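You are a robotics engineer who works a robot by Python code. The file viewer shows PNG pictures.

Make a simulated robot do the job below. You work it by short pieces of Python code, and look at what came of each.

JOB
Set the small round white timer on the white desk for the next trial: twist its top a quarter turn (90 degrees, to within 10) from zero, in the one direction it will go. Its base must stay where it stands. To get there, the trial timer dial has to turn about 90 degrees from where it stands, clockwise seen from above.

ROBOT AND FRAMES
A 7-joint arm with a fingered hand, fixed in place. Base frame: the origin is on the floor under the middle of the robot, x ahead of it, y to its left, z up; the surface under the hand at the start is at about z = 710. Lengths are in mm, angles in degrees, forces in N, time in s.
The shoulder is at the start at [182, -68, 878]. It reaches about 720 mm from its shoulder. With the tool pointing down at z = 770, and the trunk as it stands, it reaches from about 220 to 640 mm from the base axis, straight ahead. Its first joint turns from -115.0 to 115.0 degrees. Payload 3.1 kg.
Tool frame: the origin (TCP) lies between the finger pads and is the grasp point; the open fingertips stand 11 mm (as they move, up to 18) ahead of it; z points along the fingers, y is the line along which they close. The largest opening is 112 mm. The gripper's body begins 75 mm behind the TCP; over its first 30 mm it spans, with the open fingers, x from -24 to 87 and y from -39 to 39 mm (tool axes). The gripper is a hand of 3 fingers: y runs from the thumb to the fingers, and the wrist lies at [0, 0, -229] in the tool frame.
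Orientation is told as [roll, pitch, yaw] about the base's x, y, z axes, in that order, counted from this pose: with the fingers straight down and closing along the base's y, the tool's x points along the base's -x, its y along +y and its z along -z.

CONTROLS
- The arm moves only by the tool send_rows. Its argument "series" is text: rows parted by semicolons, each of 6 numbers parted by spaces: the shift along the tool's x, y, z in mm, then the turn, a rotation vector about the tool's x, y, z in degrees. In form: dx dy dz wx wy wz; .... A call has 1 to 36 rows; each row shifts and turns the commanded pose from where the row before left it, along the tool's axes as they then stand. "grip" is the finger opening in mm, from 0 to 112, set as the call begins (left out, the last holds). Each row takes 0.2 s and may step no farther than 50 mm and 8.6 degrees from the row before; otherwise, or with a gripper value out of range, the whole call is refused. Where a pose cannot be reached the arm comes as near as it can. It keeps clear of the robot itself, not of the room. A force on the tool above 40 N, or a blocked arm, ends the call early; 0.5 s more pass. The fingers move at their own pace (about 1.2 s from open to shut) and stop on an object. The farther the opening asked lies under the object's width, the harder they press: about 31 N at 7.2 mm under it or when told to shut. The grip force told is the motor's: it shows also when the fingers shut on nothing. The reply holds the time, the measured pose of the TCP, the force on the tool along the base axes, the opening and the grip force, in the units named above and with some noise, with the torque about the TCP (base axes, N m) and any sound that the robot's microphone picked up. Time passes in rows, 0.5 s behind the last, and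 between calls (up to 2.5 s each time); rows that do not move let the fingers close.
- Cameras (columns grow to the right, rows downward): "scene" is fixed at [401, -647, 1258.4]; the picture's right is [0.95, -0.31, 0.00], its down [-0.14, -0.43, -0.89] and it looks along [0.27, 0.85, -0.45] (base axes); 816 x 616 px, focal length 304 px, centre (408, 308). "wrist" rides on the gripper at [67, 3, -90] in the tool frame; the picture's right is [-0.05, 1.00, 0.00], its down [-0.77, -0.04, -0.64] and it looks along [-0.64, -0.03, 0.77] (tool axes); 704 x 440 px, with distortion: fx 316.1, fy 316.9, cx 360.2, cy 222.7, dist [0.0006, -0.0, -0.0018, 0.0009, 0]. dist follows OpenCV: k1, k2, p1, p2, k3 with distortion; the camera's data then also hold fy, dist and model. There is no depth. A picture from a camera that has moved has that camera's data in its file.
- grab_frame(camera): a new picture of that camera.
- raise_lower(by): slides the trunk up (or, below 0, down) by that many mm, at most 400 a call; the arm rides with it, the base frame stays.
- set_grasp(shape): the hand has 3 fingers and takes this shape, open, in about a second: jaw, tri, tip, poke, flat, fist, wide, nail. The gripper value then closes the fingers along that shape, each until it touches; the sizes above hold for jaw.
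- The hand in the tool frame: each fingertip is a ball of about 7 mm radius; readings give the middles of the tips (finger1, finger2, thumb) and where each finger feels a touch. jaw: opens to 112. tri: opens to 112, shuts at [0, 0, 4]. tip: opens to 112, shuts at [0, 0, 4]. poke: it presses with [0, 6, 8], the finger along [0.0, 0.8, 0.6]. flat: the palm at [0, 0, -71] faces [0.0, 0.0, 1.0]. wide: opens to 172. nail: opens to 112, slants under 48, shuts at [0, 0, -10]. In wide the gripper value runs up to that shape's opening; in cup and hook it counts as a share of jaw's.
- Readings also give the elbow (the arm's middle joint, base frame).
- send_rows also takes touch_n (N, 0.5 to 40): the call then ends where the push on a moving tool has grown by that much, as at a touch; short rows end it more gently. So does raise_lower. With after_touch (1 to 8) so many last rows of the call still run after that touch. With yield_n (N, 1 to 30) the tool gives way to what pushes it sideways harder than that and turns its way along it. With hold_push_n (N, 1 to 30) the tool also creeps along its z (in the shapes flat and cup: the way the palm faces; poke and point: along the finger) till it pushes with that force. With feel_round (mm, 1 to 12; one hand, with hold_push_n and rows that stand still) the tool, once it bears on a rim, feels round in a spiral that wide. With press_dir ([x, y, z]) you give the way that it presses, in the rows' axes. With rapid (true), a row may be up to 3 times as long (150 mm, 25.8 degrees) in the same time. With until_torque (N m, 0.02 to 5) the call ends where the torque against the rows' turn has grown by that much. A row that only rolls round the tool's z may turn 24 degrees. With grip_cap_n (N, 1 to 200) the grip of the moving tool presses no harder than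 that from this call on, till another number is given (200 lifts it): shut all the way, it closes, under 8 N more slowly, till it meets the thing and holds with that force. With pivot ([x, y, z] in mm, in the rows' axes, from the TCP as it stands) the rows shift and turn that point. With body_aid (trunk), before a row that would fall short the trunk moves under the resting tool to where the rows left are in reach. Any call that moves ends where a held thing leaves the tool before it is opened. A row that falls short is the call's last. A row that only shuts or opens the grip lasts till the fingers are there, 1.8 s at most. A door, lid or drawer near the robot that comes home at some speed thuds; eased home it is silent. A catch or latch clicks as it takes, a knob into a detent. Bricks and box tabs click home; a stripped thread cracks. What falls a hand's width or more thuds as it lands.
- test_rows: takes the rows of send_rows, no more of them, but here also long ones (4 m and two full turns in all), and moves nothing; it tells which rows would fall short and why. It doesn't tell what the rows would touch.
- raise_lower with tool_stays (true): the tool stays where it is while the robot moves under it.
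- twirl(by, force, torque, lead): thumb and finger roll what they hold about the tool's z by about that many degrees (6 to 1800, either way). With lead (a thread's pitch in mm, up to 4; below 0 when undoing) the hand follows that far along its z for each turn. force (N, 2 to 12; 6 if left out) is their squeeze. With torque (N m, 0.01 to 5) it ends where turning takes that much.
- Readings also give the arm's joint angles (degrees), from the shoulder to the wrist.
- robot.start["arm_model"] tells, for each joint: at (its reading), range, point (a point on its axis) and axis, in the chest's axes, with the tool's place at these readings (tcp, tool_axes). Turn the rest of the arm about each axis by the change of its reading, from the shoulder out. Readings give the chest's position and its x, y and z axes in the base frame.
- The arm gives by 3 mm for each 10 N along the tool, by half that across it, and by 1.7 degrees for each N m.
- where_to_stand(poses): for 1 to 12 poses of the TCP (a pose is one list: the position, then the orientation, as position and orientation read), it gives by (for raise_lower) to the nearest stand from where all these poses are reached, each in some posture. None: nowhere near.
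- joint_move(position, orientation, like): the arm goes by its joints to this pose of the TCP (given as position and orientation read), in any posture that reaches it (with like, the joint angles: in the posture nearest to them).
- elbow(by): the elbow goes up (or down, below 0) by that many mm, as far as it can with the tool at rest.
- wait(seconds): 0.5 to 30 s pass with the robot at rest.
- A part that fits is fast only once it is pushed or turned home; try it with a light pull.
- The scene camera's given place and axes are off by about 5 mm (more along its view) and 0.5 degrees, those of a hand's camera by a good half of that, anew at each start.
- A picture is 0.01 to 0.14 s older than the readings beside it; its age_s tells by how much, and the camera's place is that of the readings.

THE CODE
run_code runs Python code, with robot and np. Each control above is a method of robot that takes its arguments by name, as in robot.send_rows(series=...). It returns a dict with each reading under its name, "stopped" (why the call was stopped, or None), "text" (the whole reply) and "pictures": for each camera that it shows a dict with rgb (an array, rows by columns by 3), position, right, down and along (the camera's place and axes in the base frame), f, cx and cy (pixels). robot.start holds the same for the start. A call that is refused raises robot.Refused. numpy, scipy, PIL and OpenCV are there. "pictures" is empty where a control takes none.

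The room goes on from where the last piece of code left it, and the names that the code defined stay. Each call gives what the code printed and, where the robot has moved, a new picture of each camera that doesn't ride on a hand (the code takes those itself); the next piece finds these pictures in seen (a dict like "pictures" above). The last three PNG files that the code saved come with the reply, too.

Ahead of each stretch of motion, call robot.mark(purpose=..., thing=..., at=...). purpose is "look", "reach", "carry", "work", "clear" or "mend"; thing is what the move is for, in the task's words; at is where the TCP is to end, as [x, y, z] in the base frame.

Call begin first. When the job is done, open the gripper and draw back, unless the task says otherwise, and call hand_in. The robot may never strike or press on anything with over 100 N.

Request:
begin()

```text
The code runs in /workdir/runs/start0.
time: 0.0
position: [491.2, -120.2, 962.3]
orientation: [0.0, 0.1, 0.1]
wrist_force: [-0.1, 0.3, -0.6]
wrist_torque: [-0.03, 0.01, 0.0]
opening: 111.7
grip_force: 0.1
shape: jaw
fingertips: [[9.7, 61.9, 4.6], [-9.8, 61.7, 5.5], [-0.2, -62.2, 3.9]]
joint angles: [29.2, -19.5, 15.7, 63.0, 0.0, 101.3, -99.7]
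elbow: [276.8, -86.9, 1113.9]
trunk travel left (down, up): [-475.0, 515.0]
chest position: [1.7, 0.1, 898.6]
chest axes: [[1.0, 0.0002, -0.0014], [-0.0002, 1.0, -0.0002], [0.0014, 0.0002, 1.0]]
at 0 s; pictures: scene
```

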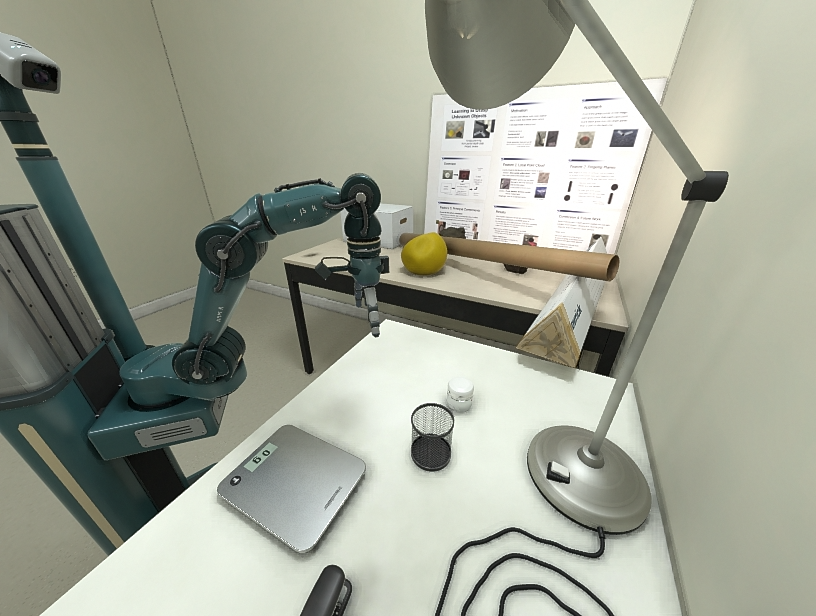

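```python
from PIL import Image
import cv2
print(robot.start.keys())
print(robot.start['arm_model'])
s=robot.grab_frame(camera="scene")
w=robot.grab_frame(camera="wrist")
print(s['text']); print(w['text'])
S0=s['pictures']['scene']; W0=w['pictures']['wrist']
print({k:v for k,v in S0.items() if k!='rgb'})
print({k:v for k,v in W0.items() if k!='rgb'})
def crop(p,x0,y0,x1,y1,sc,name):
    im=Image.fromarray(np.asarray(p['rgb']).astype(np.uint8)).crop((x0,y0,x1,y1)).resize((int((x1-x0)*sc),int((y1-y0)*sc)),Image.BICUBIC)
    im.save(name)
crop(S0,400,350,510,480,8,'s0.png')
crop(W0,0,0,704,440,2,'w0.png')
```

```text
dict_keys(['stopped', 'text', 'time', 'position', 'orientation', 'wrist_force', 'wrist_torque', 'opening', 'grip_force', 'shape', 'fingertips', 'joint angles', 'elbow', 'trunk travel left (down, up)', 'chest position', 'chest axes', 'pictures', 'arm_model'])
{'at': [29.24, -19.51, 15.72, 62.95, 0.0, 101.3, -99.74], 'range': [[-112.0, 112.0], [-135.0, 135.0], [-18.0, 155.0], [2.0, 147.0], [-164.0, 164.0], [-115.0, 115.0], [-172.0, 172.0]], 'point': [[58.8, -0.1, -99.8], [180.9, -68.5, -19.6], [180.9, -68.5, 0.4], [275.2, -84.8, 218.1], [338.9, -95.8, 265.3], [488.1, -121.4, 295.8], [488.2, -121.4, 225.8]], 'axis': [[0.0014, 0.0002, -1.0], [0.0014, 0.0002, -1.0], [0.1691, 0.9856, 0.0004], [0.1691, 0.9856, 0.0004], [0.9661, -0.1658, 0.1978], [0.1691, 0.9856, 0.0004], [0.0018, 0.0001, -1.0]], 'slides': [False, False, False, False, False, False, False], 'tcp': [488.5, -121.4, 67.1], 'tool_axes': [[-1.0, -0.0002, -0.0018], [-0.0002, 1.0, 0.0001], [0.0018, 0.0001, -1.0]]}
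taken
taken
{'position': array([ 401. , -647. , 1258.4]), 'right': array([ 0.9519, -0.3063,  0.    ]), 'down': array([-0.1387, -0.4312, -0.8915]), 'along': array([ 0.273 ,  0.8487, -0.453 ]), 'f': 304.4, 'cx': 408.0, 'cy': 308.0, 'age_s': 0.085}
{'position': array([ 424.8, -118. , 1052.9]), 'right': array([4.580e-02, 9.989e-01, 2.000e-04]), 'down': array([ 0.7723, -0.0356,  0.6343]), 'along': array([ 0.6337, -0.0289, -0.7731]), 'f': 316.1, 'cx': 360.2, 'cy': 222.7, 'fy': 316.9, 'dist': array([ 0.0006, -0.    , -0.0018,  0.0009,  0.    ]), 'model': 'radial', 'age_s': 0.098}
at 0 s; pictures: s0.png, w0.png
```

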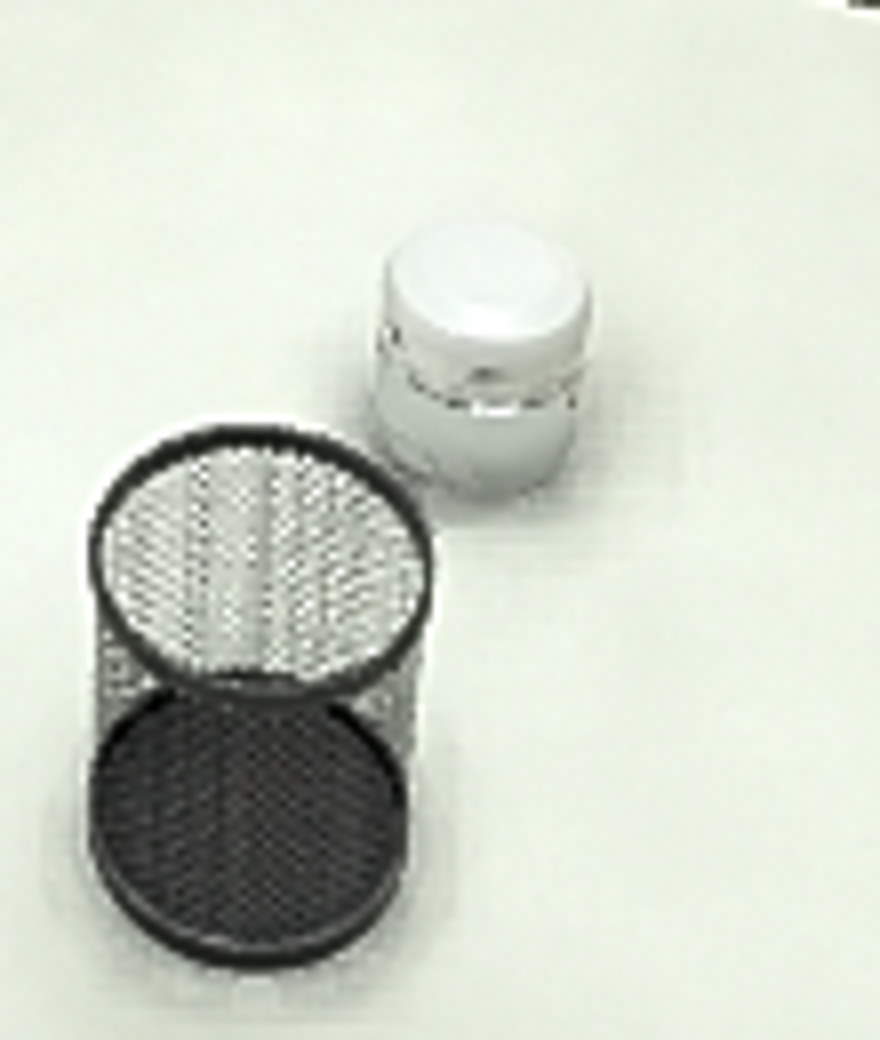

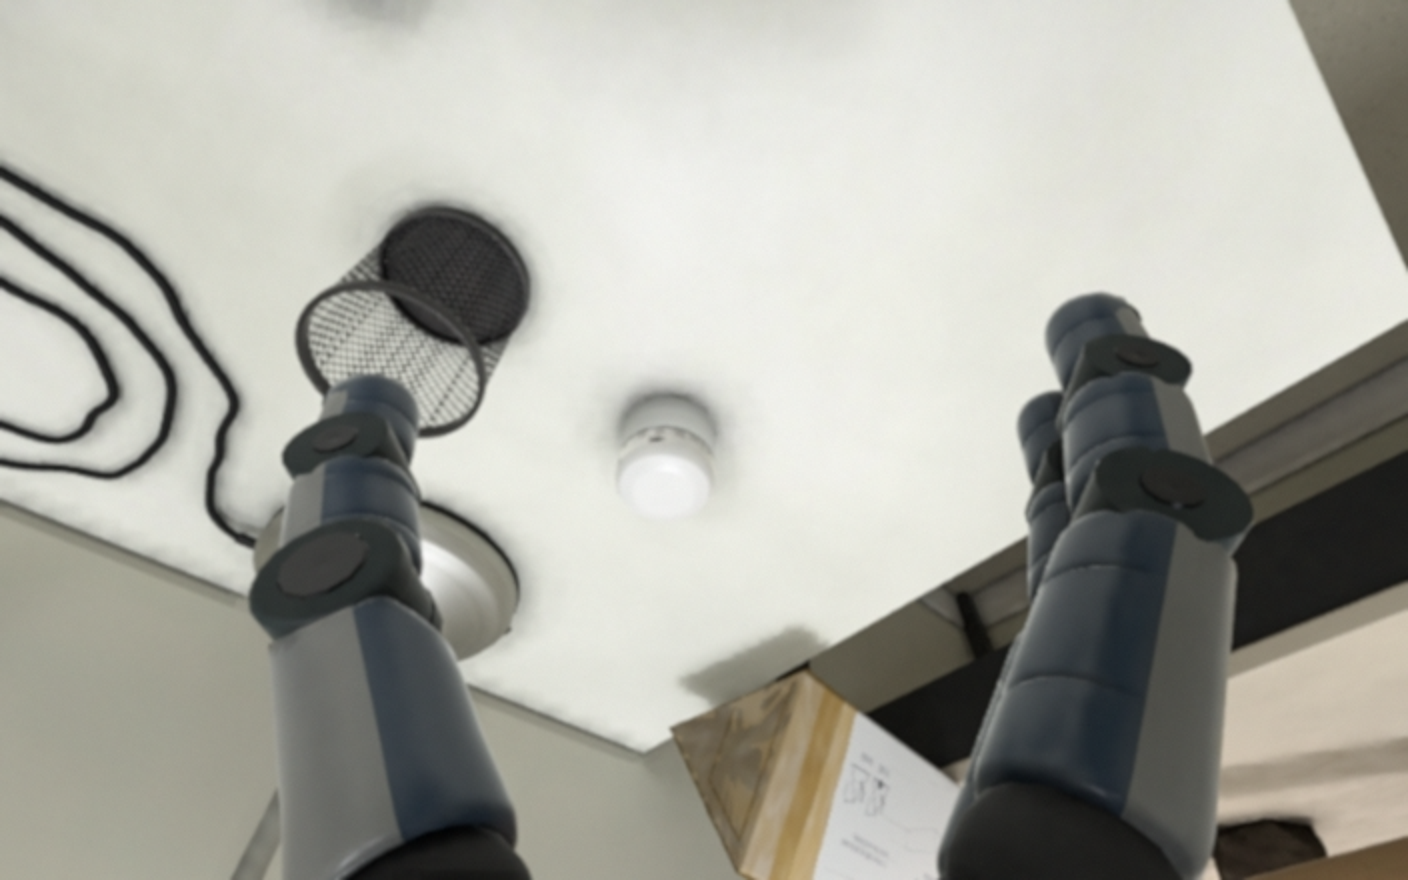

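```python
def ray(p,u,v):
    fy=p.get('fy',p['f'])
    d=np.array(p['along'])+np.array(p['right'])*(u-p['cx'])/p['f']+np.array(p['down'])*(v-p['cy'])/fy
    return np.array(p['position']),d/np.linalg.norm(d)
def onz(p,u,v,z):
    o,d=ray(p,u,v); return o+d*(z-o[2])/d[2]
def tri(*rs):
    A=np.zeros((3,3));b=np.zeros(3)
    for o,d in rs:
        M=np.eye(3)-np.outer(d,d);A+=M;b+=M@o
    x=np.linalg.solve(A,b)
    return x,[np.linalg.norm(np.cross(x-o,d)) for o,d in rs]
def proj(p,X):
    X=np.atleast_2d(X)-np.array(p['position']); z=X@p['along']
    return np.stack([p['cx']+p['f']*(X@p['right'])/z,p['cy']+p.get('fy',p['f'])*(X@p['down'])/z],1)
def avg(cam,n=8):
    ps=[robot.grab_frame(camera=cam)['pictures'][cam] for i in range(n)]
    p=dict(ps[-1]); p['rgb']=np.mean([q['rgb'].astype(float) for q in ps],0); 
    for k in ['position','right','down','along']: p[k]=np.mean([q[k] for q in ps],0)
    return p
S0=avg('scene');W0=avg('wrist')
print('top',tri(ray(S0,460.5,384.3),ray(W0,331,243)))
print('cup bottom',tri(ray(S0,400+250/8-.5,350+815/8-.5),ray(W0,455/2-.5,277/2-.5)))
print('cup top',tri(ray(S0,400+262/8-.5,350+563/8-.5),ray(W0,391/2-.5,358/2-.5)))
print('corner',tri(ray(S0,632,382),ray(W0,645/2,752/2)))
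def crop(p,x0,y0,x1,y1,sc,name,lo=0,hi=255):
    a=np.clip((np.asarray(p['rgb']).astype(float)-lo)/(hi-lo)*255,0,255).astype(np.uint8)
    im=Image.fromarray(a).crop((x0,y0,x1,y1)).resize((int((x1-x0)*sc),int((y1-y0)*sc)),Image.BICUBIC)
    if name: im.save(name)
    return im
crop(S0,435,365,485,425,16,'s0.png',100,255)
crop(W0,295,185,370,275,11,'w0.png',80,255)
```

```text
top (array([ 681.81887437, -163.63861268,  780.25863818]), [np.float64(3.229550413384243), np.float64(3.229550413384187)])
cup bottom (array([ 567.80397621, -269.74257733,  728.41407002]), [np.float64(2.3746485697459616), np.float64(2.37464856974606)])
cup top (array([ 567.28343303, -269.68605243,  814.26328799]), [np.float64(3.0040762191854986), np.float64(3.004076219185513)])
corner (array([1147.20681216, -235.52488108,  721.39679359]), [np.float64(4.483727320328277), np.float64(4.4837273203281445)])
at 0 s; pictures: s0.png, w0.png
```

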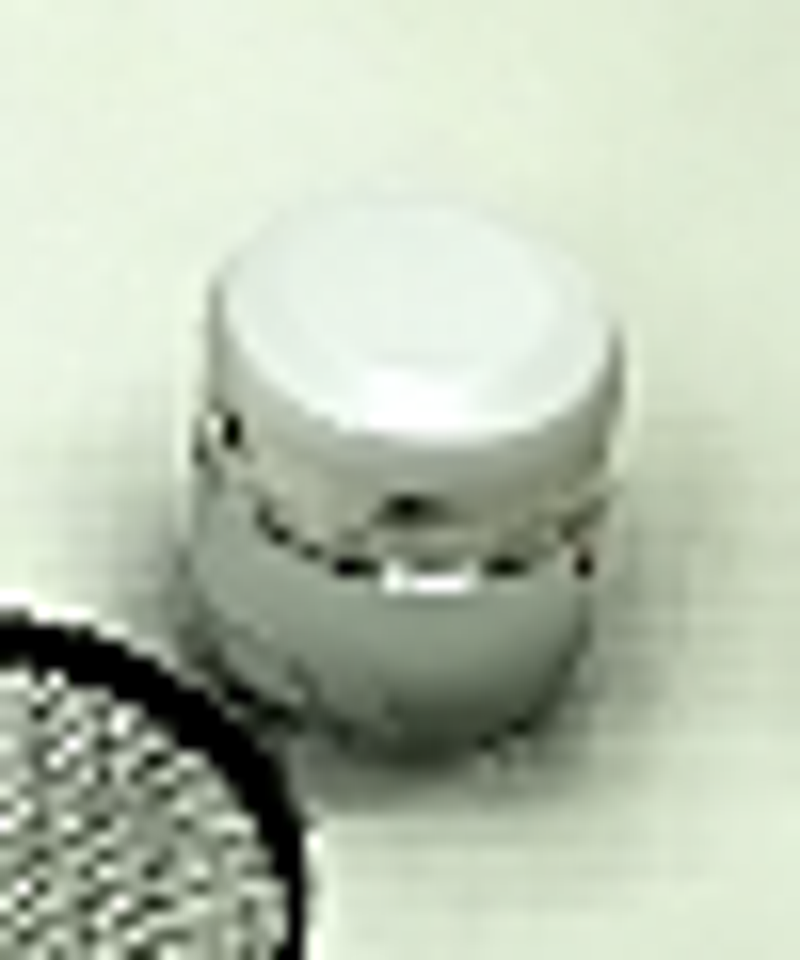

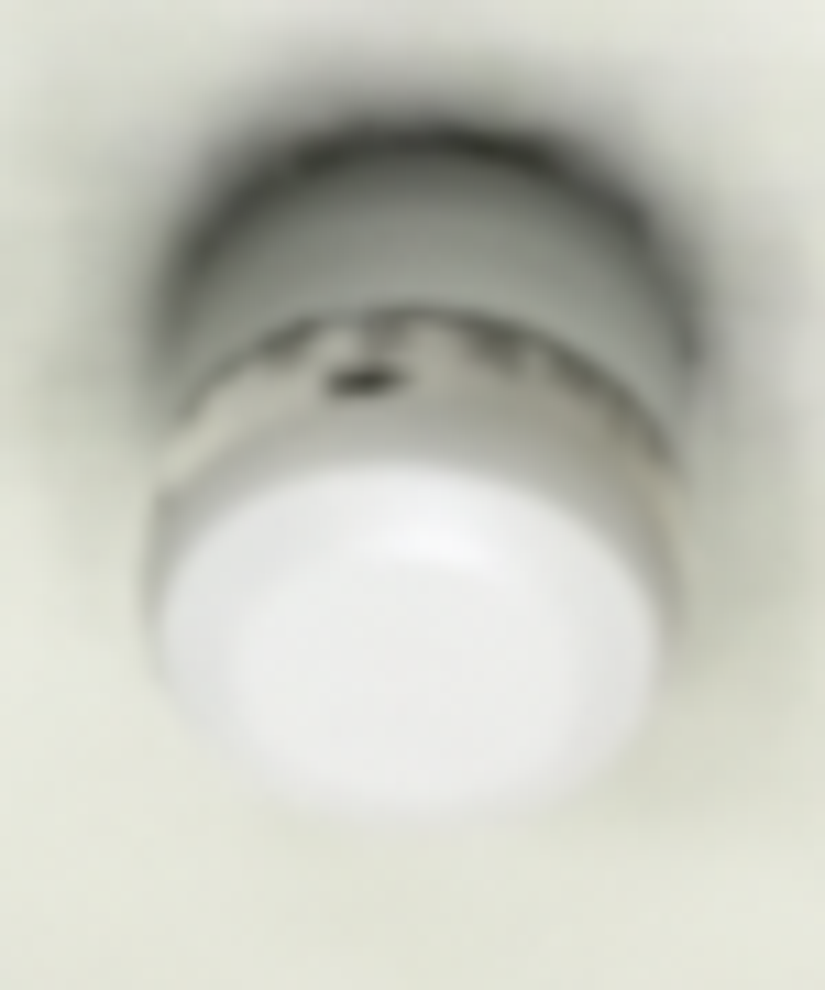

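```python
from scipy.spatial.transform import Rotation as Ro
from scipy.optimize import least_squares
R0=np.diag([-1.,1,-1])
def R_of(o): return Ro.from_euler('xyz',o,degrees=True).as_matrix()@R0
def o_of(R): return Ro.from_matrix(R@R0.T).as_euler('xyz',degrees=True)
def Rlean(az,lean):
    # wrist lies toward azimuth az from the TCP, closing axis level
    return R_of([0,-lean,az-180])
print(Rlean(180,20))
T=np.array([682,-164,765.])
print('down',robot.where_to_stand(poses=[[*T,0,0,0]])['text'])
for lean,a0 in [(15,210),(18,210),(20,205),(22,202),(25,198)]:
    ps=[[*map(float,T),*map(float,o_of(Rlean(a,lean)))] for a in (a0,a0-46,a0-92)]
    print(lean,a0,robot.where_to_stand(poses=ps)['text'])
from PIL import ImageDraw
x0,y0,sc=300,215,7
im=crop(S0,x0,y0,410,345,sc,None)
d=ImageDraw.Draw(im)
P=np.array(robot.start['position']);R=R_of(robot.start['orientation'])
for q in [[0,0,0],[67,3,-90],[87,0,-75],[87,0,-105],[87,39,-75],[87,-39,-75],[0,-62,4],[-24,0,-75]]:
    u,v=proj(S0,P+R@np.array(q))[0]; u=(u+.5-x0)*sc; v=(v+.5-y0)*sc
    d.ellipse([u-3,v-3,u+3,v+3],fill='red'); d.text((u+4,v),str(q),fill='yellow')
im.save('hand.png')
```

```text
[[-0.93969262  0.          0.34202014]
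 [ 0.          1.          0.        ]
 [-0.34202014  0.         -0.93969262]]
down by: None
15 210 by: None
18 210 by: None
20 205 by: None
22 202 by: None
25 198 by: None
at 0 s; pictures: scene, hand.png
```

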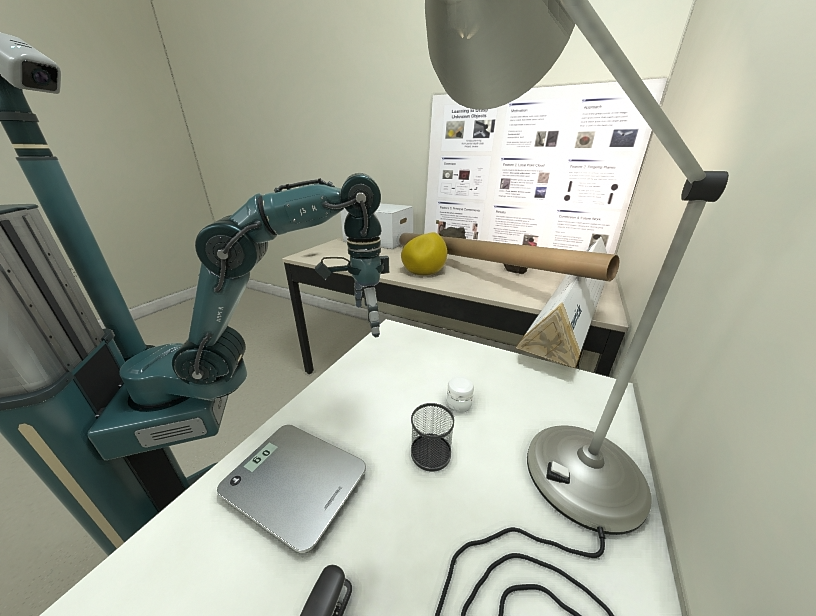

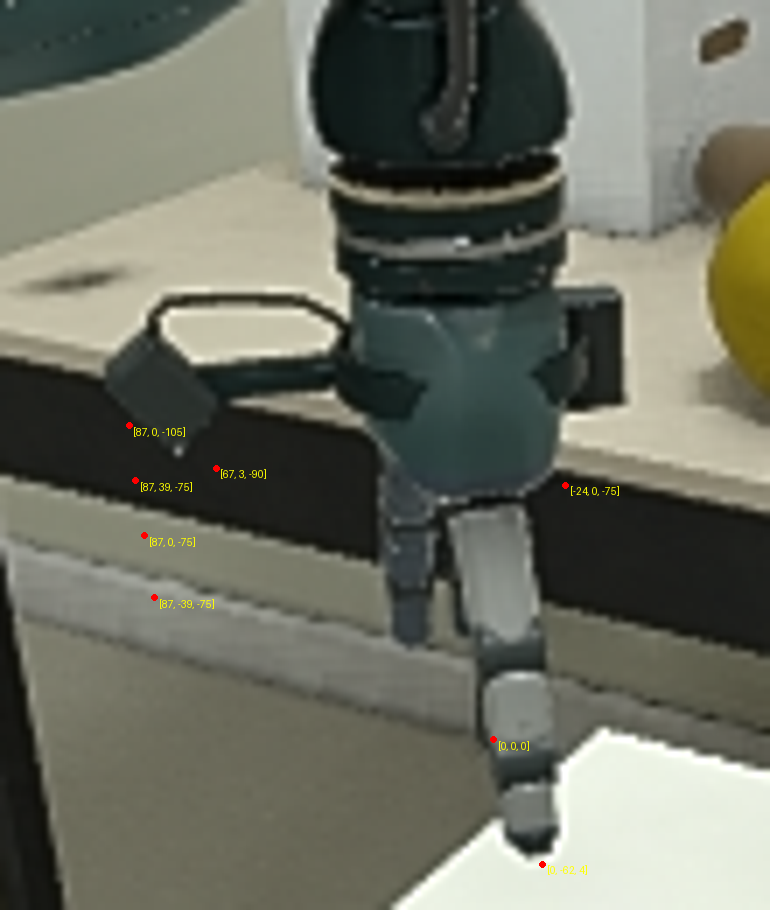

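```python
am=robot.start['arm_model']
q0=np.array(am['at']);pts=np.array(am['point']);axs=np.array(am['axis']);axs/=np.linalg.norm(axs,axis=1)[:,None]
CH=np.array(robot.start['chest position']);CA=np.array(robot.start['chest axes']).T
def fk(q,dz=0,allp=False):
    Rr=np.eye(3);t=np.zeros(3);J=[]
    for i in range(7):
        J.append(CH+[0,0,dz]+CA@(Rr@pts[i]+t))
        Ri=Ro.from_rotvec(axs[i]*np.radians(q[i]-q0[i])).as_matrix()
        t=Rr@(pts[i]-Ri@pts[i])+t;Rr=Rr@Ri
    p=CH+[0,0,dz]+CA@(Rr@np.array(am['tcp'])+t);Rt=CA@Rr@np.array(am['tool_axes']).T
    return (p,Rt,J) if allp else (p,Rt)
print(fk(q0))
rg=np.array(am['range'])
def ik(p,R,dz,qi=q0):
    f=lambda q:np.r_[fk(q,dz)[0]-p,Ro.from_matrix(fk(q,dz)[1]@R.T).as_rotvec()*300,(q-qi)*1e-3]
    r=least_squares(f,qi,bounds=(rg[:,0],rg[:,1]));return r.x,np.linalg.norm(r.fun[:6])
for lean,a in [(0,165),(10,165),(20,165),(20,205),(20,113),(25,205),(25,113),(30,205),(30,113),(30,165)]:
    q,e=ik(T,Rlean(a,lean),60)
    print(lean,a,q.round(0),round(e,1),robot.where_to_stand(poses=[[*map(float,T),*map(float,o_of(Rlean(a,lean)))]])['text'])
def rows_from(poses,p,R):
    out=[]
    for p2,R2 in poses:
        out.append(np.r_[R.T@(p2-p),np.degrees(Ro.from_matrix(R.T@R2).as_rotvec())]);p,R=p2,R2
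    return '; '.join(' '.join('%.3f'%x for x in r) for r in out)
print(robot.test_rows(series=rows_from([(T+[0,0,60],Rlean(205,20)),(T,Rlean(205,20)),(T,Rlean(160,20)),(T,Rlean(113,20))],P,R))['text'])
```

```text
(array([ 490.31822, -121.18888,  965.04038]), array([[-1.00000248e+00, -3.99860000e-04,  3.99980000e-04],
       [-4.00360000e-04,  9.99999980e-01, -9.96400000e-05],
       [-3.99960000e-04, -9.97200000e-05, -1.00000254e+00]]))
0 165 [ 15.  -0.  78.  16.   0.  82. -90.] 29.2 by: None
10 165 [ 19.  -6.  72.  29.  -0.  69. -88.] 0.0 by: None
20 165 [ 29. -19.  57.  62.  -2.  41. -84.] 0.0 by: 100.0
20 205 [  34.  -19.   64.   47.   16.   54. -138.] 0.0 by: 100.0
20 113 [ 15.  -8.  69.  37. -19.  65. -23.] 0.0 by: None
25 205 [  40.  -25.   62.   54.   22.   47. -143.] 0.0 by: 100.0
25 113 [ 18. -14.  66.  46. -26.  59. -15.] 0.0 by: 100.0
30 205 [  48.  -33.   61.   58.   29.   41. -148.] 0.0 by: 100.0
30 113 [ 22. -21.  65.  50. -33.  57.  -7.] 0.0 by: 100.0
30 165 [ 30. -20.  50.  81.  -8.  20. -77.] 0.0 by: 100.0
every row is in reach
fingertips at the last pose, as now bent (base frame): [[736.0, -134.0, 759.0], [743.0, -151.0, 766.0], [624.0, -191.0, 763.0]]
at 0 s; pictures: scene
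```

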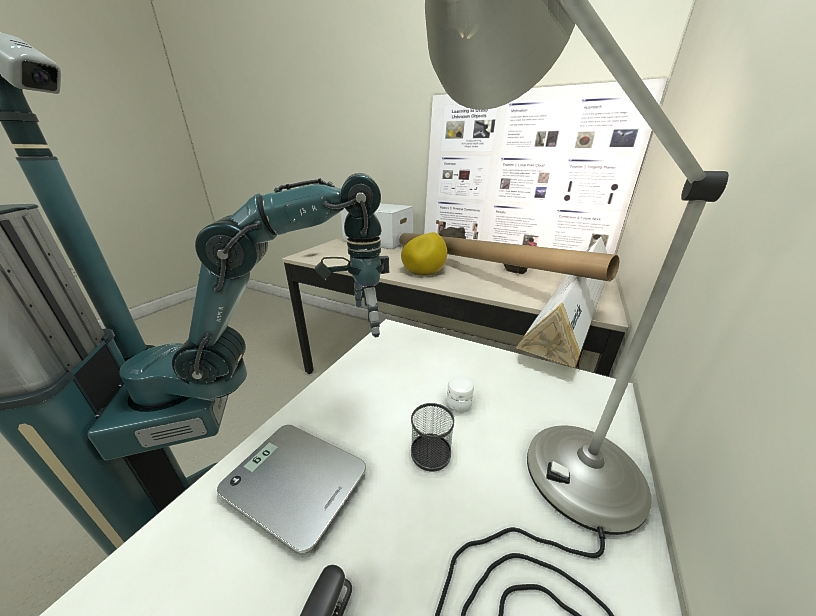

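```python
from scipy.spatial.transform import Slerp
Rg=Rlean(207,22)
pre=T-75*Rg[:,2]
def path(p0,Ra,p1,Rb,n,ctrl=None):
    sl=Slerp([0,1],Ro.from_matrix([Ra,Rb]));out=[]
    for i in range(1,n+1):
        t=i/n;s=t*t*(3-2*t)
        p=p0+(p1-p0)*s if ctrl is None else (1-s)**2*p0+2*s*(1-s)*ctrl+s*s*p1
        out.append((p,sl(s).as_matrix()))
    return out
ser=rows_from(path(P,R,pre,Rg,10,pre-55*Rg[:,2]),P,R)
t=robot.test_rows(series=ser);print(t['text'])
if 'every row' in t['text']:
    robot.mark(purpose="reach",thing="top of the timer",at=[round(float(x),1) for x in pre])
    r=robot.send_rows(series=ser,grip=90);print(r['text'])
    cmdP,cmdR=pre.copy(),Rg.copy()
    W1=avg('wrist');crop(W1,0,0,704,440,2,'w1.png')
    print({k:v for k,v in W1.items() if k!='rgb'},pre,o_of(Rg))
```

```text
every row is in reach
fingertips at the last pose, as now bent (base frame): [[622.0, -126.0, 828.0], [638.0, -118.0, 835.0], [686.0, -233.0, 833.0]]
time: 2.5
position: [657.3, -181.0, 835.0]
orientation: [-0.2, -21.8, 26.9]
wrist_force: [0.9, 0.1, 1.0]
wrist_torque: [-0.02, 0.0, 0.01]
opening: 88.6
grip_force: 0.0
shape: jaw
fingertips: [[10.0, 51.5, 5.4], [-9.4, 51.8, 5.5], [-0.8, -52.7, 2.8]]
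joint angles: [35.8, -17.4, 48.5, 44.8, 16.1, 71.3, -138.3]
elbow: [362.0, -146.8, 1028.5]
joints allow a turn about the tool's z of: [320.0, -40.0]
trunk travel left (down, up): [-475.0, 515.0]
chest position: [2.1, -0.4, 898.6]
chest axes: [[1.0, 0.0, -0.0019], [0.0, 1.0, 0.0003], [0.0019, -0.0003, 1.0]]
{'position': array([ 571. , -220. ,  892.4]), 'right': array([-0.412 ,  0.9111,  0.0149]), 'down': array([0.4425, 0.1858, 0.8774]), 'along': array([ 0.7965,  0.368 , -0.4797]), 'f': 316.1, 'cx': 360.2, 'cy': 222.7, 'fy': 316.9, 'dist': array([ 0.0006, -0.    , -0.0018,  0.0009,  0.    ]), 'model': 'radial', 'age_s': 0.111} [ 656.96673109 -176.75508759  834.53878909] [-3.18055468e-15 -2.20000000e+01  2.70000000e+01]
at 3 s; pictures: scene, w1.png
```

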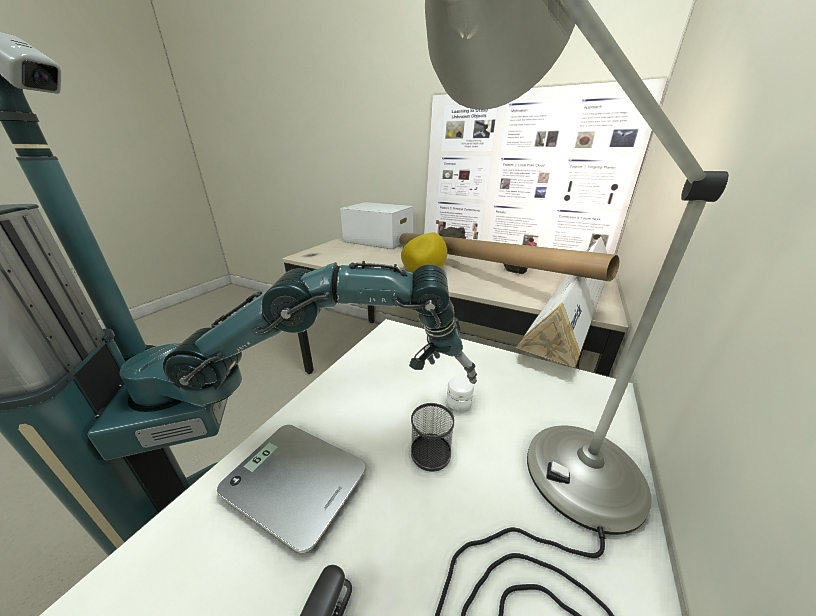

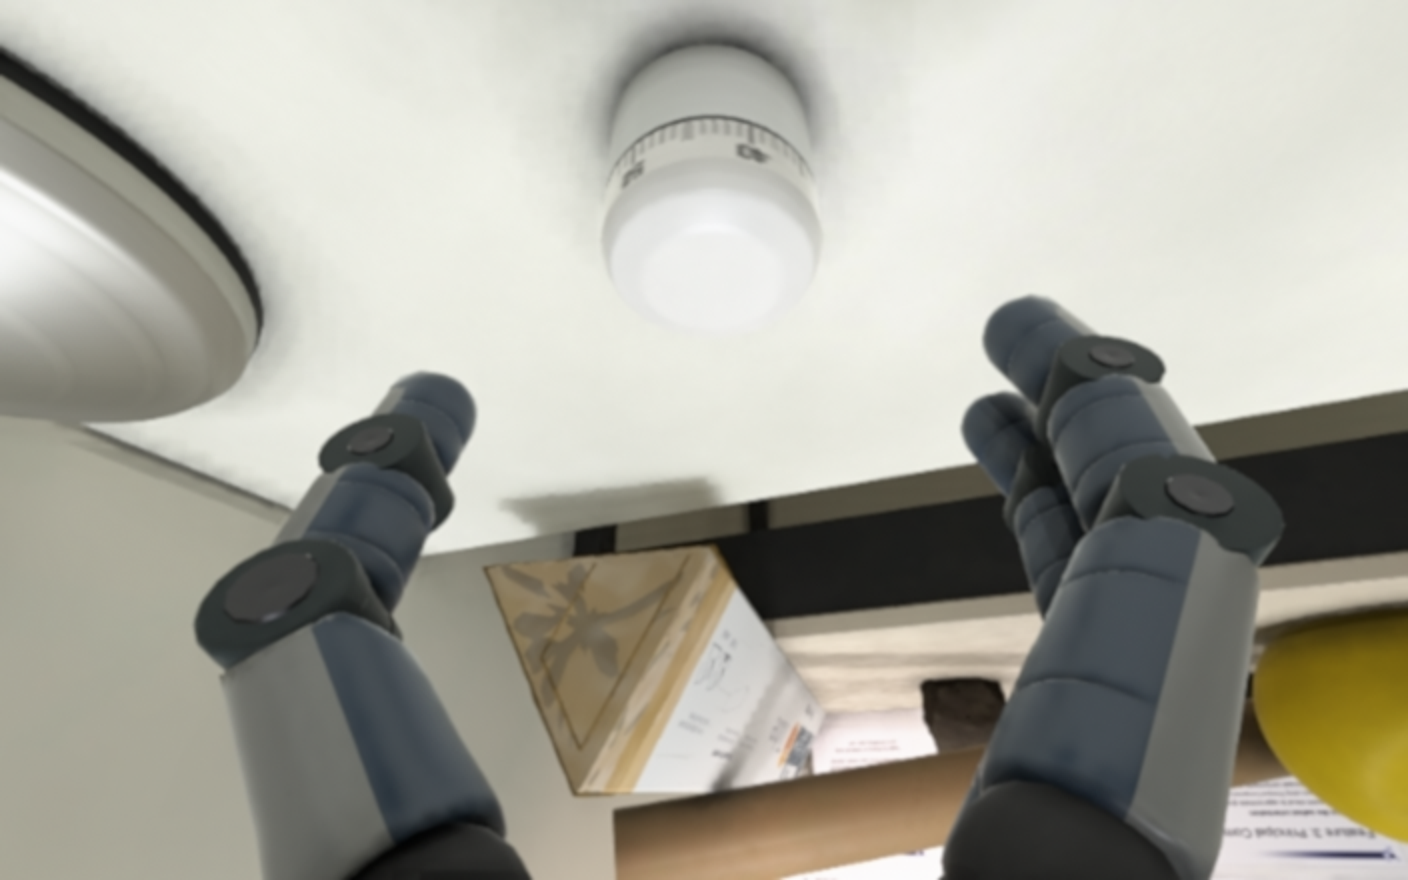

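```python
g=robot.grab_frame(camera='wrist');print({k:v for k,v in g.items() if k!='pictures'})
W1=avg('wrist',16);S1=avg('scene',12)
print(W1['position'],W1['along'])
def gridcrop(p,x0,y0,x1,y1,sc,name,lo=0,hi=255,step=10,curves=()):
    im=crop(p,x0,y0,x1,y1,sc,None,lo,hi);d=ImageDraw.Draw(im)
    for x in range((x0//step+1)*step,x1,step): d.line([((x+.5-x0)*sc,0),((x+.5-x0)*sc,8)],fill='blue');d.text(((x+.5-x0)*sc+2,8),str(x),fill='blue')
    for y in range((y0//step+1)*step,y1,step): d.line([(0,(y+.5-y0)*sc),(8,(y+.5-y0)*sc)],fill='blue');d.text((10,(y+.5-y0)*sc-4),str(y),fill='blue')
    for c in curves:
        for u,v in proj(p,c):
            u=(u+.5-x0)*sc;v=(v+.5-y0)*sc;d.ellipse([u-1.2,v-1.2,u+1.2,v+1.2],fill='red')
    im.save(name)
gridcrop(W1,285,5,430,180,7,'w1.png',90,255)
gridcrop(S1,400,325,500,425,10,'s1.png',0,255)
```

```text
{'stopped': None, 'text': 'taken', 'taken': ''}
[ 571.  -220.   892.4] [ 0.7965  0.368  -0.4797]
at 3 s; pictures: w1.png, s1.png
```

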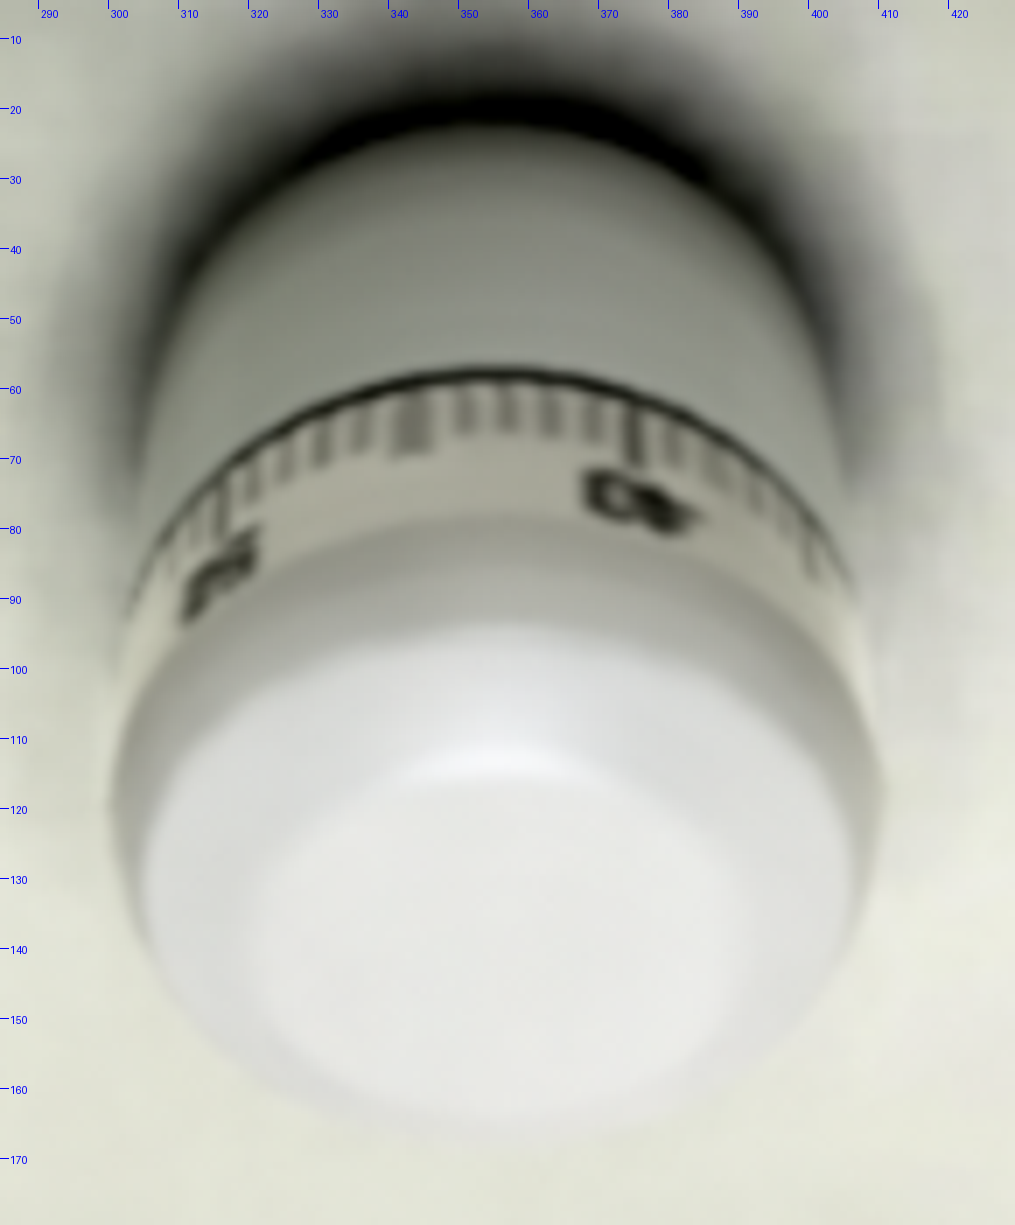

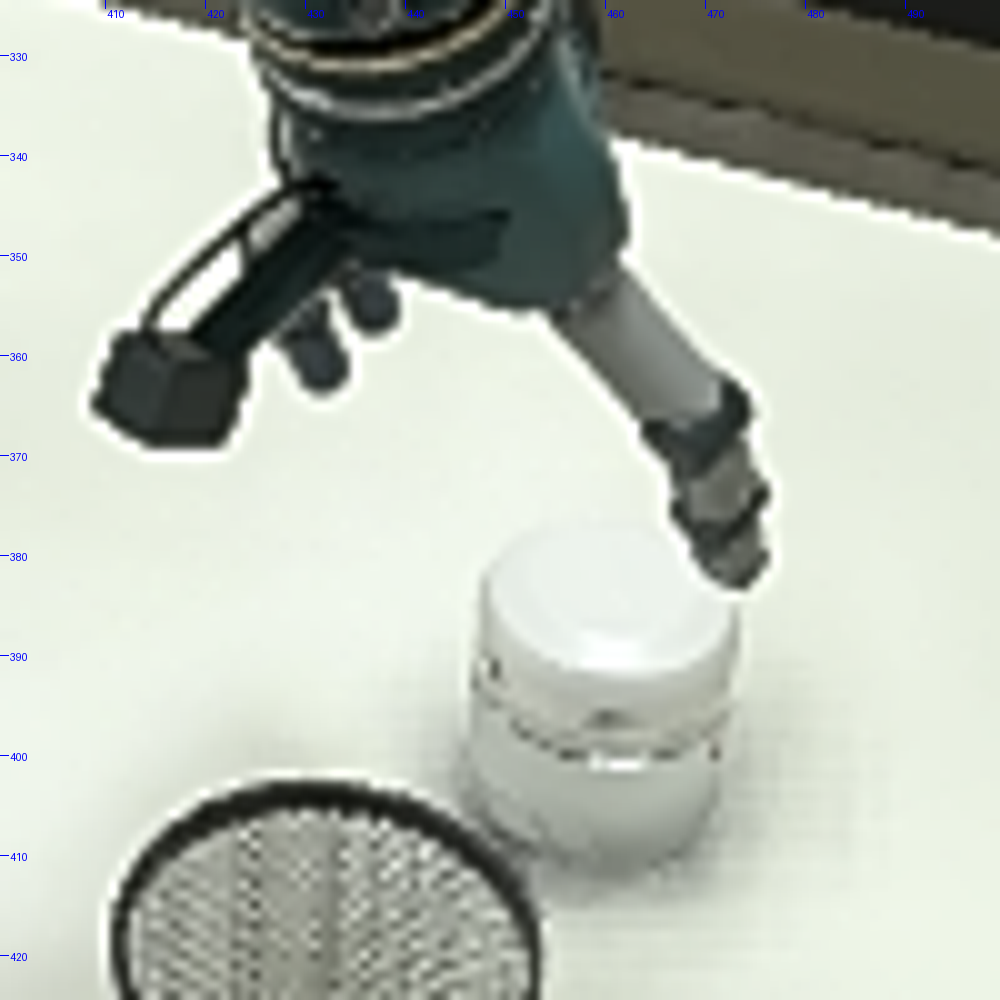

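```python
# tool poses from camera data
cR=np.array([[-0.05,1,0],[-0.77,-0.04,-0.64],[-0.64,-0.03,0.77]])
Cw0=np.array([W0['right'],W0['down'],W0['along']]).T
Rc=R.T@Cw0; pc=R.T@(W0['position']-P); print(pc,Rc.T)
Cw1=np.array([W1['right'],W1['down'],W1['along']]).T
R1=Cw1@Rc.T; P1=W1['position']-R1@pc; print(P1,o_of(R1))
ft1=np.array(r['fingertips']);ft0=np.array(robot.start['fingertips'])
print(proj(W1,P1+ft1@R1.T));print(proj(W0,P+ft0@R.T))
print(proj(S1,P1+ft1@R1.T));print(proj(S0,P+ft0@R.T))
def sph(p,c,rad=7):
    o=p['position'];d=c-o;d/=np.linalg.norm(d);a=np.cross(d,[0,0,1]);a/=np.linalg.norm(a);b=np.cross(d,a)
    th=np.linspace(0,2*np.pi,40);return c+rad*(np.outer(np.cos(th),a)+np.outer(np.sin(th),b))
gridcrop(W1,170,130,560,260,3,'w1.png',curves=[sph(W1,c) for c in P1+ft1@R1.T],step=20)
gridcrop(W0,150,130,600,260,3,'w0.png',curves=[sph(W0,c) for c in P+ft0@R.T],step=20)
```

```text
[ 66.55408477   2.31588645 -90.48397908] [[-4.75429173e-02  9.98818543e-01 -2.82978433e-04]
 [-7.71128452e-01 -3.69478629e-02 -6.35646841e-01]
 [-6.34996943e-01 -3.00059706e-02  7.71992898e-01]]
[ 657.31154959 -179.09917041  833.2379434 ] [ -0.19361583 -21.87758896  26.92861908]
[[511.14411616 166.70621865]
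 [498.87058676 211.4866627 ]
 [219.61753209 208.17960651]]
[[542.69615092 167.39310949]
 [524.83370343 211.34836482]
 [194.87099613 206.1092727 ]]
[[434.09270631 367.57819991]
 [439.26189337 361.56307425]
 [475.33794067 385.52429283]]
[[359.96564722 309.42053834]
 [368.91178559 308.5824773 ]
 [377.19403635 337.93020392]]
at 3 s; pictures: w1.png, w0.png
```

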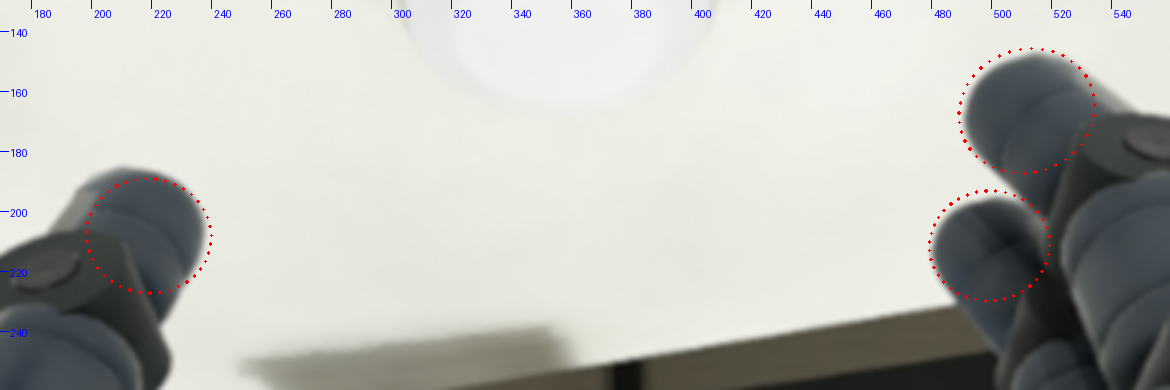

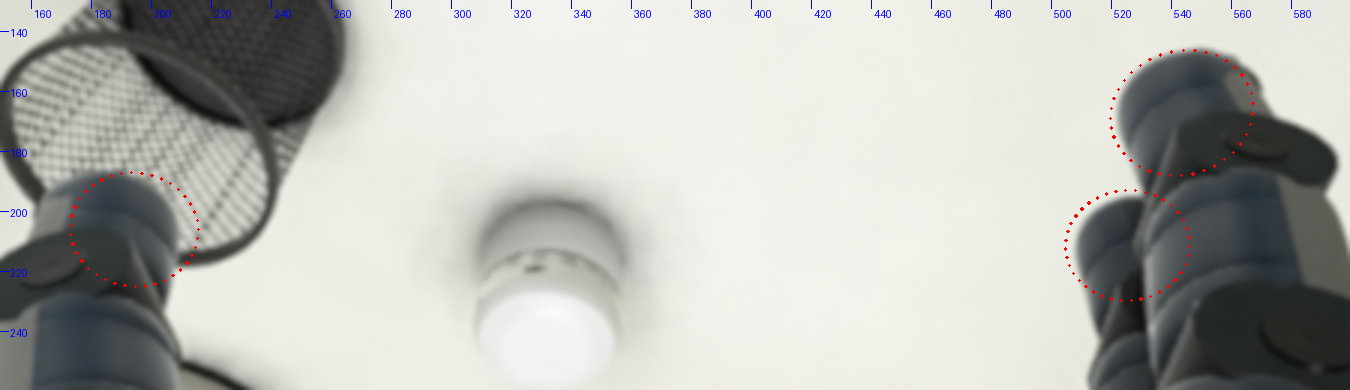

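```python
def undist(uv):
    K=np.array([[316.1,0,360.2],[0,316.9,222.7],[0,0,1]])
    return cv2.undistortPoints(np.array(uv,float).reshape(-1,1,2),K,np.array([0.0006,0,-0.0018,0.0009,0]),P=K).reshape(-1,2)
def adj(p,dt,dr):
    C=np.array([p['right'],p['down'],p['along']]).T
    C2=C@Ro.from_rotvec(np.radians(dr)).as_matrix()
    q=dict(p);q['position']=p['position']+C@dt;q['right'],q['down'],q['along']=C2.T;return q
th=np.linspace(0,2*np.pi,720)
def circ(cx,cy,z,rad,th=th): return np.stack([cx+rad*np.cos(th),cy+rad*np.sin(th),np.full_like(th,z)],1)
def cres(p,uv,cx,cy,z,rad):
    out=[]
    for u,v in uv:
        X=onz(p,u,v,z);a=np.arctan2(X[1]-cy,X[0]-cx)
        aa=a+np.linspace(-.3,.3,61);pr=proj(p,circ(cx,cy,z,rad,aa))
        dd=np.linalg.norm(pr-[u,v],axis=1);i=min(max(dd.argmin(),1),59);tg=pr[i+1]-pr[i-1];tg/=np.linalg.norm(tg)
        e=np.array([u,v])-pr[i];out.append(e[0]*tg[1]-e[1]*tg[0])
    return np.array(out)
obs={'seam':{1:undist([(355,57.8),(340,59.7),(330,63.2),(320,69.2),(310,78.8),(303.5,90),(370,59.5),(380,63),(390,69),(400,78.7),(406,88)]),
             0:undist([(330.9,212.5),(321.8,214),(312.7,220.7),(340,214),(349,219),(354.5,225)]),
             's':[(451.5,397.4),(456.5,399.9),(466,399.9),(470.8,397.6),(447,393)]},
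     'foot':{1:undist([(355,22),(340,24),(330,28),(320,35),(312,44),(370,24),(380,28),(390,35.5),(398,45)]),0:undist([(331.8,198.1)]),'s':[(461,412.3)]},
     'sh':{1:undist([(355,93.5),(305,131),(406,130),(320,105),(390,104)]),0:undist([(330.9,226.5),(309,242.7),(354.5,243.6)]),'s':[(461,392)]},
     'band':{1:undist([(355,78),(330,83.5),(380,82.5),(300.3,118),(410.5,117)])},
     'top':{1:undist([(356,116),(321.5,140),(391,138),(356,163)]),0:undist([(315.9,246.6),(347.1,246.6),(331.5,235.3),(331.5,257.7)])}}
names=list(obs)
def unpack(x):
    return {0:adj(W0,x[0:3]+x[12:15],x[3:6]),1:adj(W1,x[0:3]+x[15:18],x[3:6]),'s':adj(S1,x[6:9],x[9:12])}
def f(x):
    cams=unpack(x);cx,cy=x[18:20];res=[x[0:3]/2,x[3:6]/.3,x[6:9]/5,x[9:12]/.5,x[12:18]/.8]
    for i,nm in enumerate(names):
        for k,uv in obs[nm].items(): res.append(cres(cams[k],uv,cx,cy,x[20+2*i],x[21+2*i])/(0.5 if nm=='seam' else 1.0))
    zs=x[30];rad=x[21]
    m40=circ(cx,cy,zs,rad,np.radians([x[31]]));m50=circ(cx,cy,zs,rad,np.radians([x[31]+60]))
    res+=[(proj(cams[0],m40)-undist([(327.7,219)])).ravel()/.5,(proj(cams[1],m40)-undist([(375.5,76.3)])).ravel()/.7,(proj(cams['s'],m40)-[448.7,391.3]).ravel()/.7,
          (proj(cams[1],m50)-undist([(315.5,86.5)])).ravel()/1,(proj(cams['s'],m50)-[460.2,396.2]).ravel()/.5]
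    res.append((proj(cams['s'],P1+ft1@R1.T)-[(431.8,361.2),(436.8,355.3),(473,379.8)]).ravel()/.7)
    res.append((proj(cams['s'],(P+ft0@R.T)[2])-[(375.2,332.6)]).ravel()/1)
    res.append((proj(cams[1],P1+ft1@R1.T)-undist([(512.5,168),(500,213.5),(217.5,205.5)])).ravel()/2.5)
    res.append([(x[21]-x[27])/.5,(x[21]-x[23]-1)/1])
    return np.concatenate(res)
x0=np.r_[np.zeros(18),680,-166,742,29,712,28,765,27,755,29,772,18,750,185]
sol=least_squares(f,x0,diff_step=None,x_scale=1.0);x=sol.x
print(np.sqrt(np.mean(sol.fun**2)),x[:18].round(2));print('axis',x[18:20]);print({nm:x[20+2*i:22+2*i].round(1) for i,nm in enumerate(names)},x[30:])
print('sd',np.sqrt(np.diag(np.linalg.inv(sol.jac.T@sol.jac)))[18:].round(2))
cams=unpack(x);xs=x.copy()
cv=[circ(x[18],x[19],x[20+2*i],x[21+2*i],th[::10]) for i in range(5)]
gridcrop(cams[1],285,5,430,180,6,'w1.png',90,255,curves=cv)
print('cup top',tri(ray(cams['s'],400+262/8-.5,350+563/8-.5),ray(cams[0],391/2-.5,358/2-.5)))
print('cup bottom',tri(ray(cams['s'],400+250/8-.5,350+815/8-.5),ray(cams[0],455/2-.5,277/2-.5)))
```

```text
0.5200407175638437 [ 0.15 -0.14  0.84  0.08 -0.07 -0.01  0.9   3.25 -1.76 -0.79  0.35 -0.01
 -0.34 -0.19  0.02  0.36  0.17  0.11]
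axis [ 690.62701021 -166.33589488]
{'seam': array([743.6,  30.7]), 'foot': array([711.4,  30.4]), 'sh': array([766. ,  27.7]), 'band': array([758.9,  30.7]), 'top': array([770.5,  18.7])} [755.26717583 184.6310668 ]
sd [1.31 0.98 1.67 0.38 2.33 0.67 1.58 0.41 1.61 0.45 1.51 0.33 1.59 0.55]
cup top (array([ 571.36012602, -276.45592339,  803.16793787]), [np.float64(1.5719751001839348), np.float64(1.5719751001840316)])
cup bottom (array([ 572.05065219, -276.46565465,  714.31448558]), [np.float64(1.3470513276465186), np.float64(1.3470513276465963)])
at 3 s; pictures: w1.png
```

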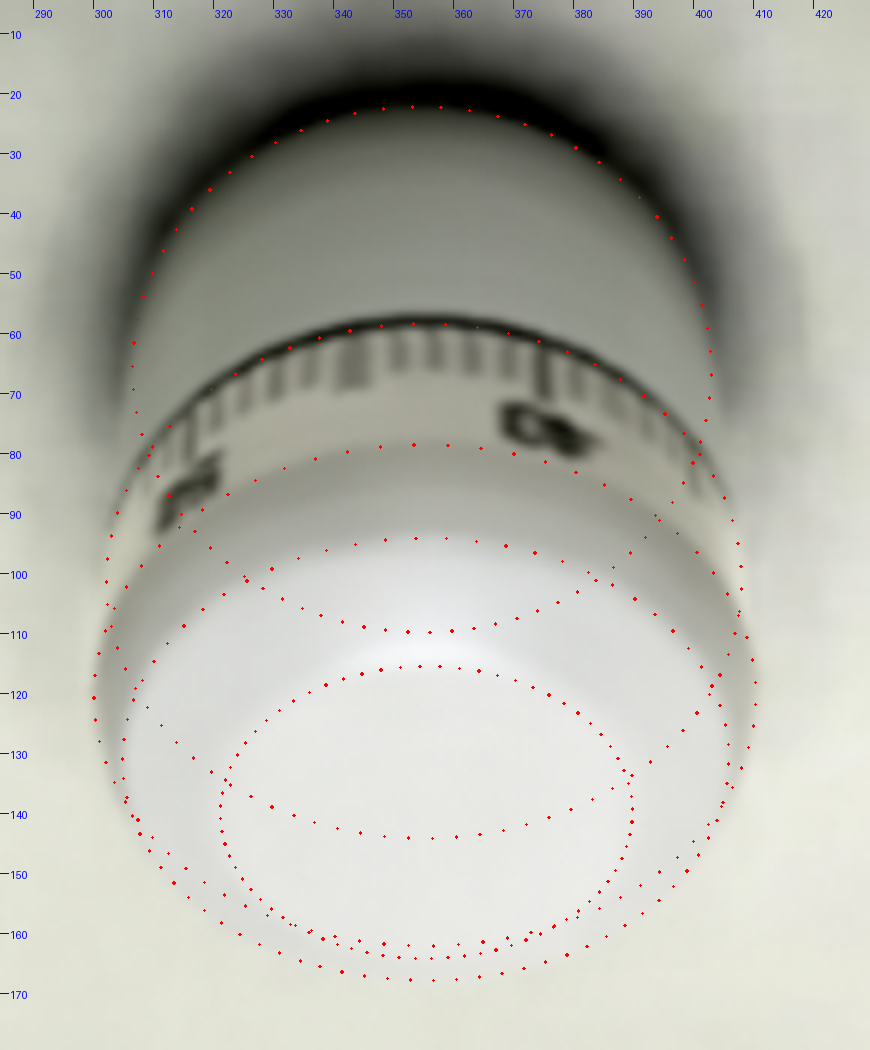

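```python
G=np.array([690.6,-166.3,754.8]);LEAN=24;AZ0=209
tipc=np.array([0,0,4.])
def gp(az): 
    Rr=Rlean(az,LEAN);return G-Rr@tipc,Rr
pg,Rg2=gp(AZ0)
des=path(P1,R1,pg,Rg2,7,pg+np.array([-10,-4,38.]))
ser=rows_from(des,P1,R1)
t=robot.test_rows(series=rows_from(des+[gp(AZ0-a) for a in range(6,109,6)],P1,R1));print(t['text'])
t2=robot.test_rows(series=rows_from(des+[gp(AZ0-a) for a in range(6,97,6)],P1,R1));print(t2['text'])
if 'every row' in t2['text']:
    robot.mark(purpose="reach",thing="top of the timer",at=[round(float(x),1) for x in pg])
    r2=robot.send_rows(series=ser,grip=78);print(r2['text'])
    W2=avg('wrist',10)
    def tool_of(W):
        C=np.array([W['right'],W['down'],W['along']]).T;Rr=C@Rc.T;return W['position']-Rr@pc,Rr
    P2,R2=tool_of(W2);print(P2,o_of(R2),'want',pg)
    c2=adj(W2,xs[0:3],xs[3:6])
    gridcrop(c2,180,40,560,330,3,'w2.png',0,255,step=20,curves=cv+[sph(c2,c) for c in P2+np.array(r2['fingertips'])@R2.T])
    S2=avg('scene',8);gridcrop(S2,400,345,500,445,9,'s2.png')
```

```text
would fall short: row 25 (row 25: the arm is stretched; short by 1.0 mm and 5.0 degrees; no clear posture reaches the last pose from here; it does with the tool turned by [3.0, -13.0, 6.0] degrees about the base axes; with body_aid the robot looks for a place from which the rows are in reach)
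fingertips at the last pose, as now bent (base frame): [[739.0, -146.0, 753.0], [743.0, -164.0, 761.0], [638.0, -174.0, 759.0]]
every row is in reach
fingertips at the last pose, as now bent (base frame): [[734.0, -136.0, 753.0], [741.0, -153.0, 761.0], [641.0, -185.0, 759.0]]
time: 5.0
position: [689.5, -166.4, 762.3]
orientation: [0.1, -23.9, 29.0]
wrist_force: [0.6, 0.0, -0.7]
wrist_torque: [-0.01, -0.03, 0.0]
opening: 74.2
grip_force: 0.0
shape: jaw
fingertips: [[10.0, 44.9, 4.1], [-9.2, 44.9, 4.2], [0.4, -46.1, 3.0]]
joint angles: [34.1, -16.9, 60.0, 41.9, 19.4, 62.3, -142.9]
elbow: [387.0, -143.0, 986.9]
joints allow a turn about the tool's z of: [320.0, -30.0]
trunk travel left (down, up): [-475.0, 515.0]
chest position: [2.2, -0.3, 898.6]
chest axes: [[1.0, 0.0, -0.002], [0.0, 1.0, 0.0002], [0.002, -0.0002, 1.0]]
[ 688.63225271 -166.1060427   761.15702586] [  0.10630036 -23.85614332  29.07512602] want [ 689.17704047 -167.08875935  758.45418183]
at 5 s; pictures: scene, w2.png, s2.png
```

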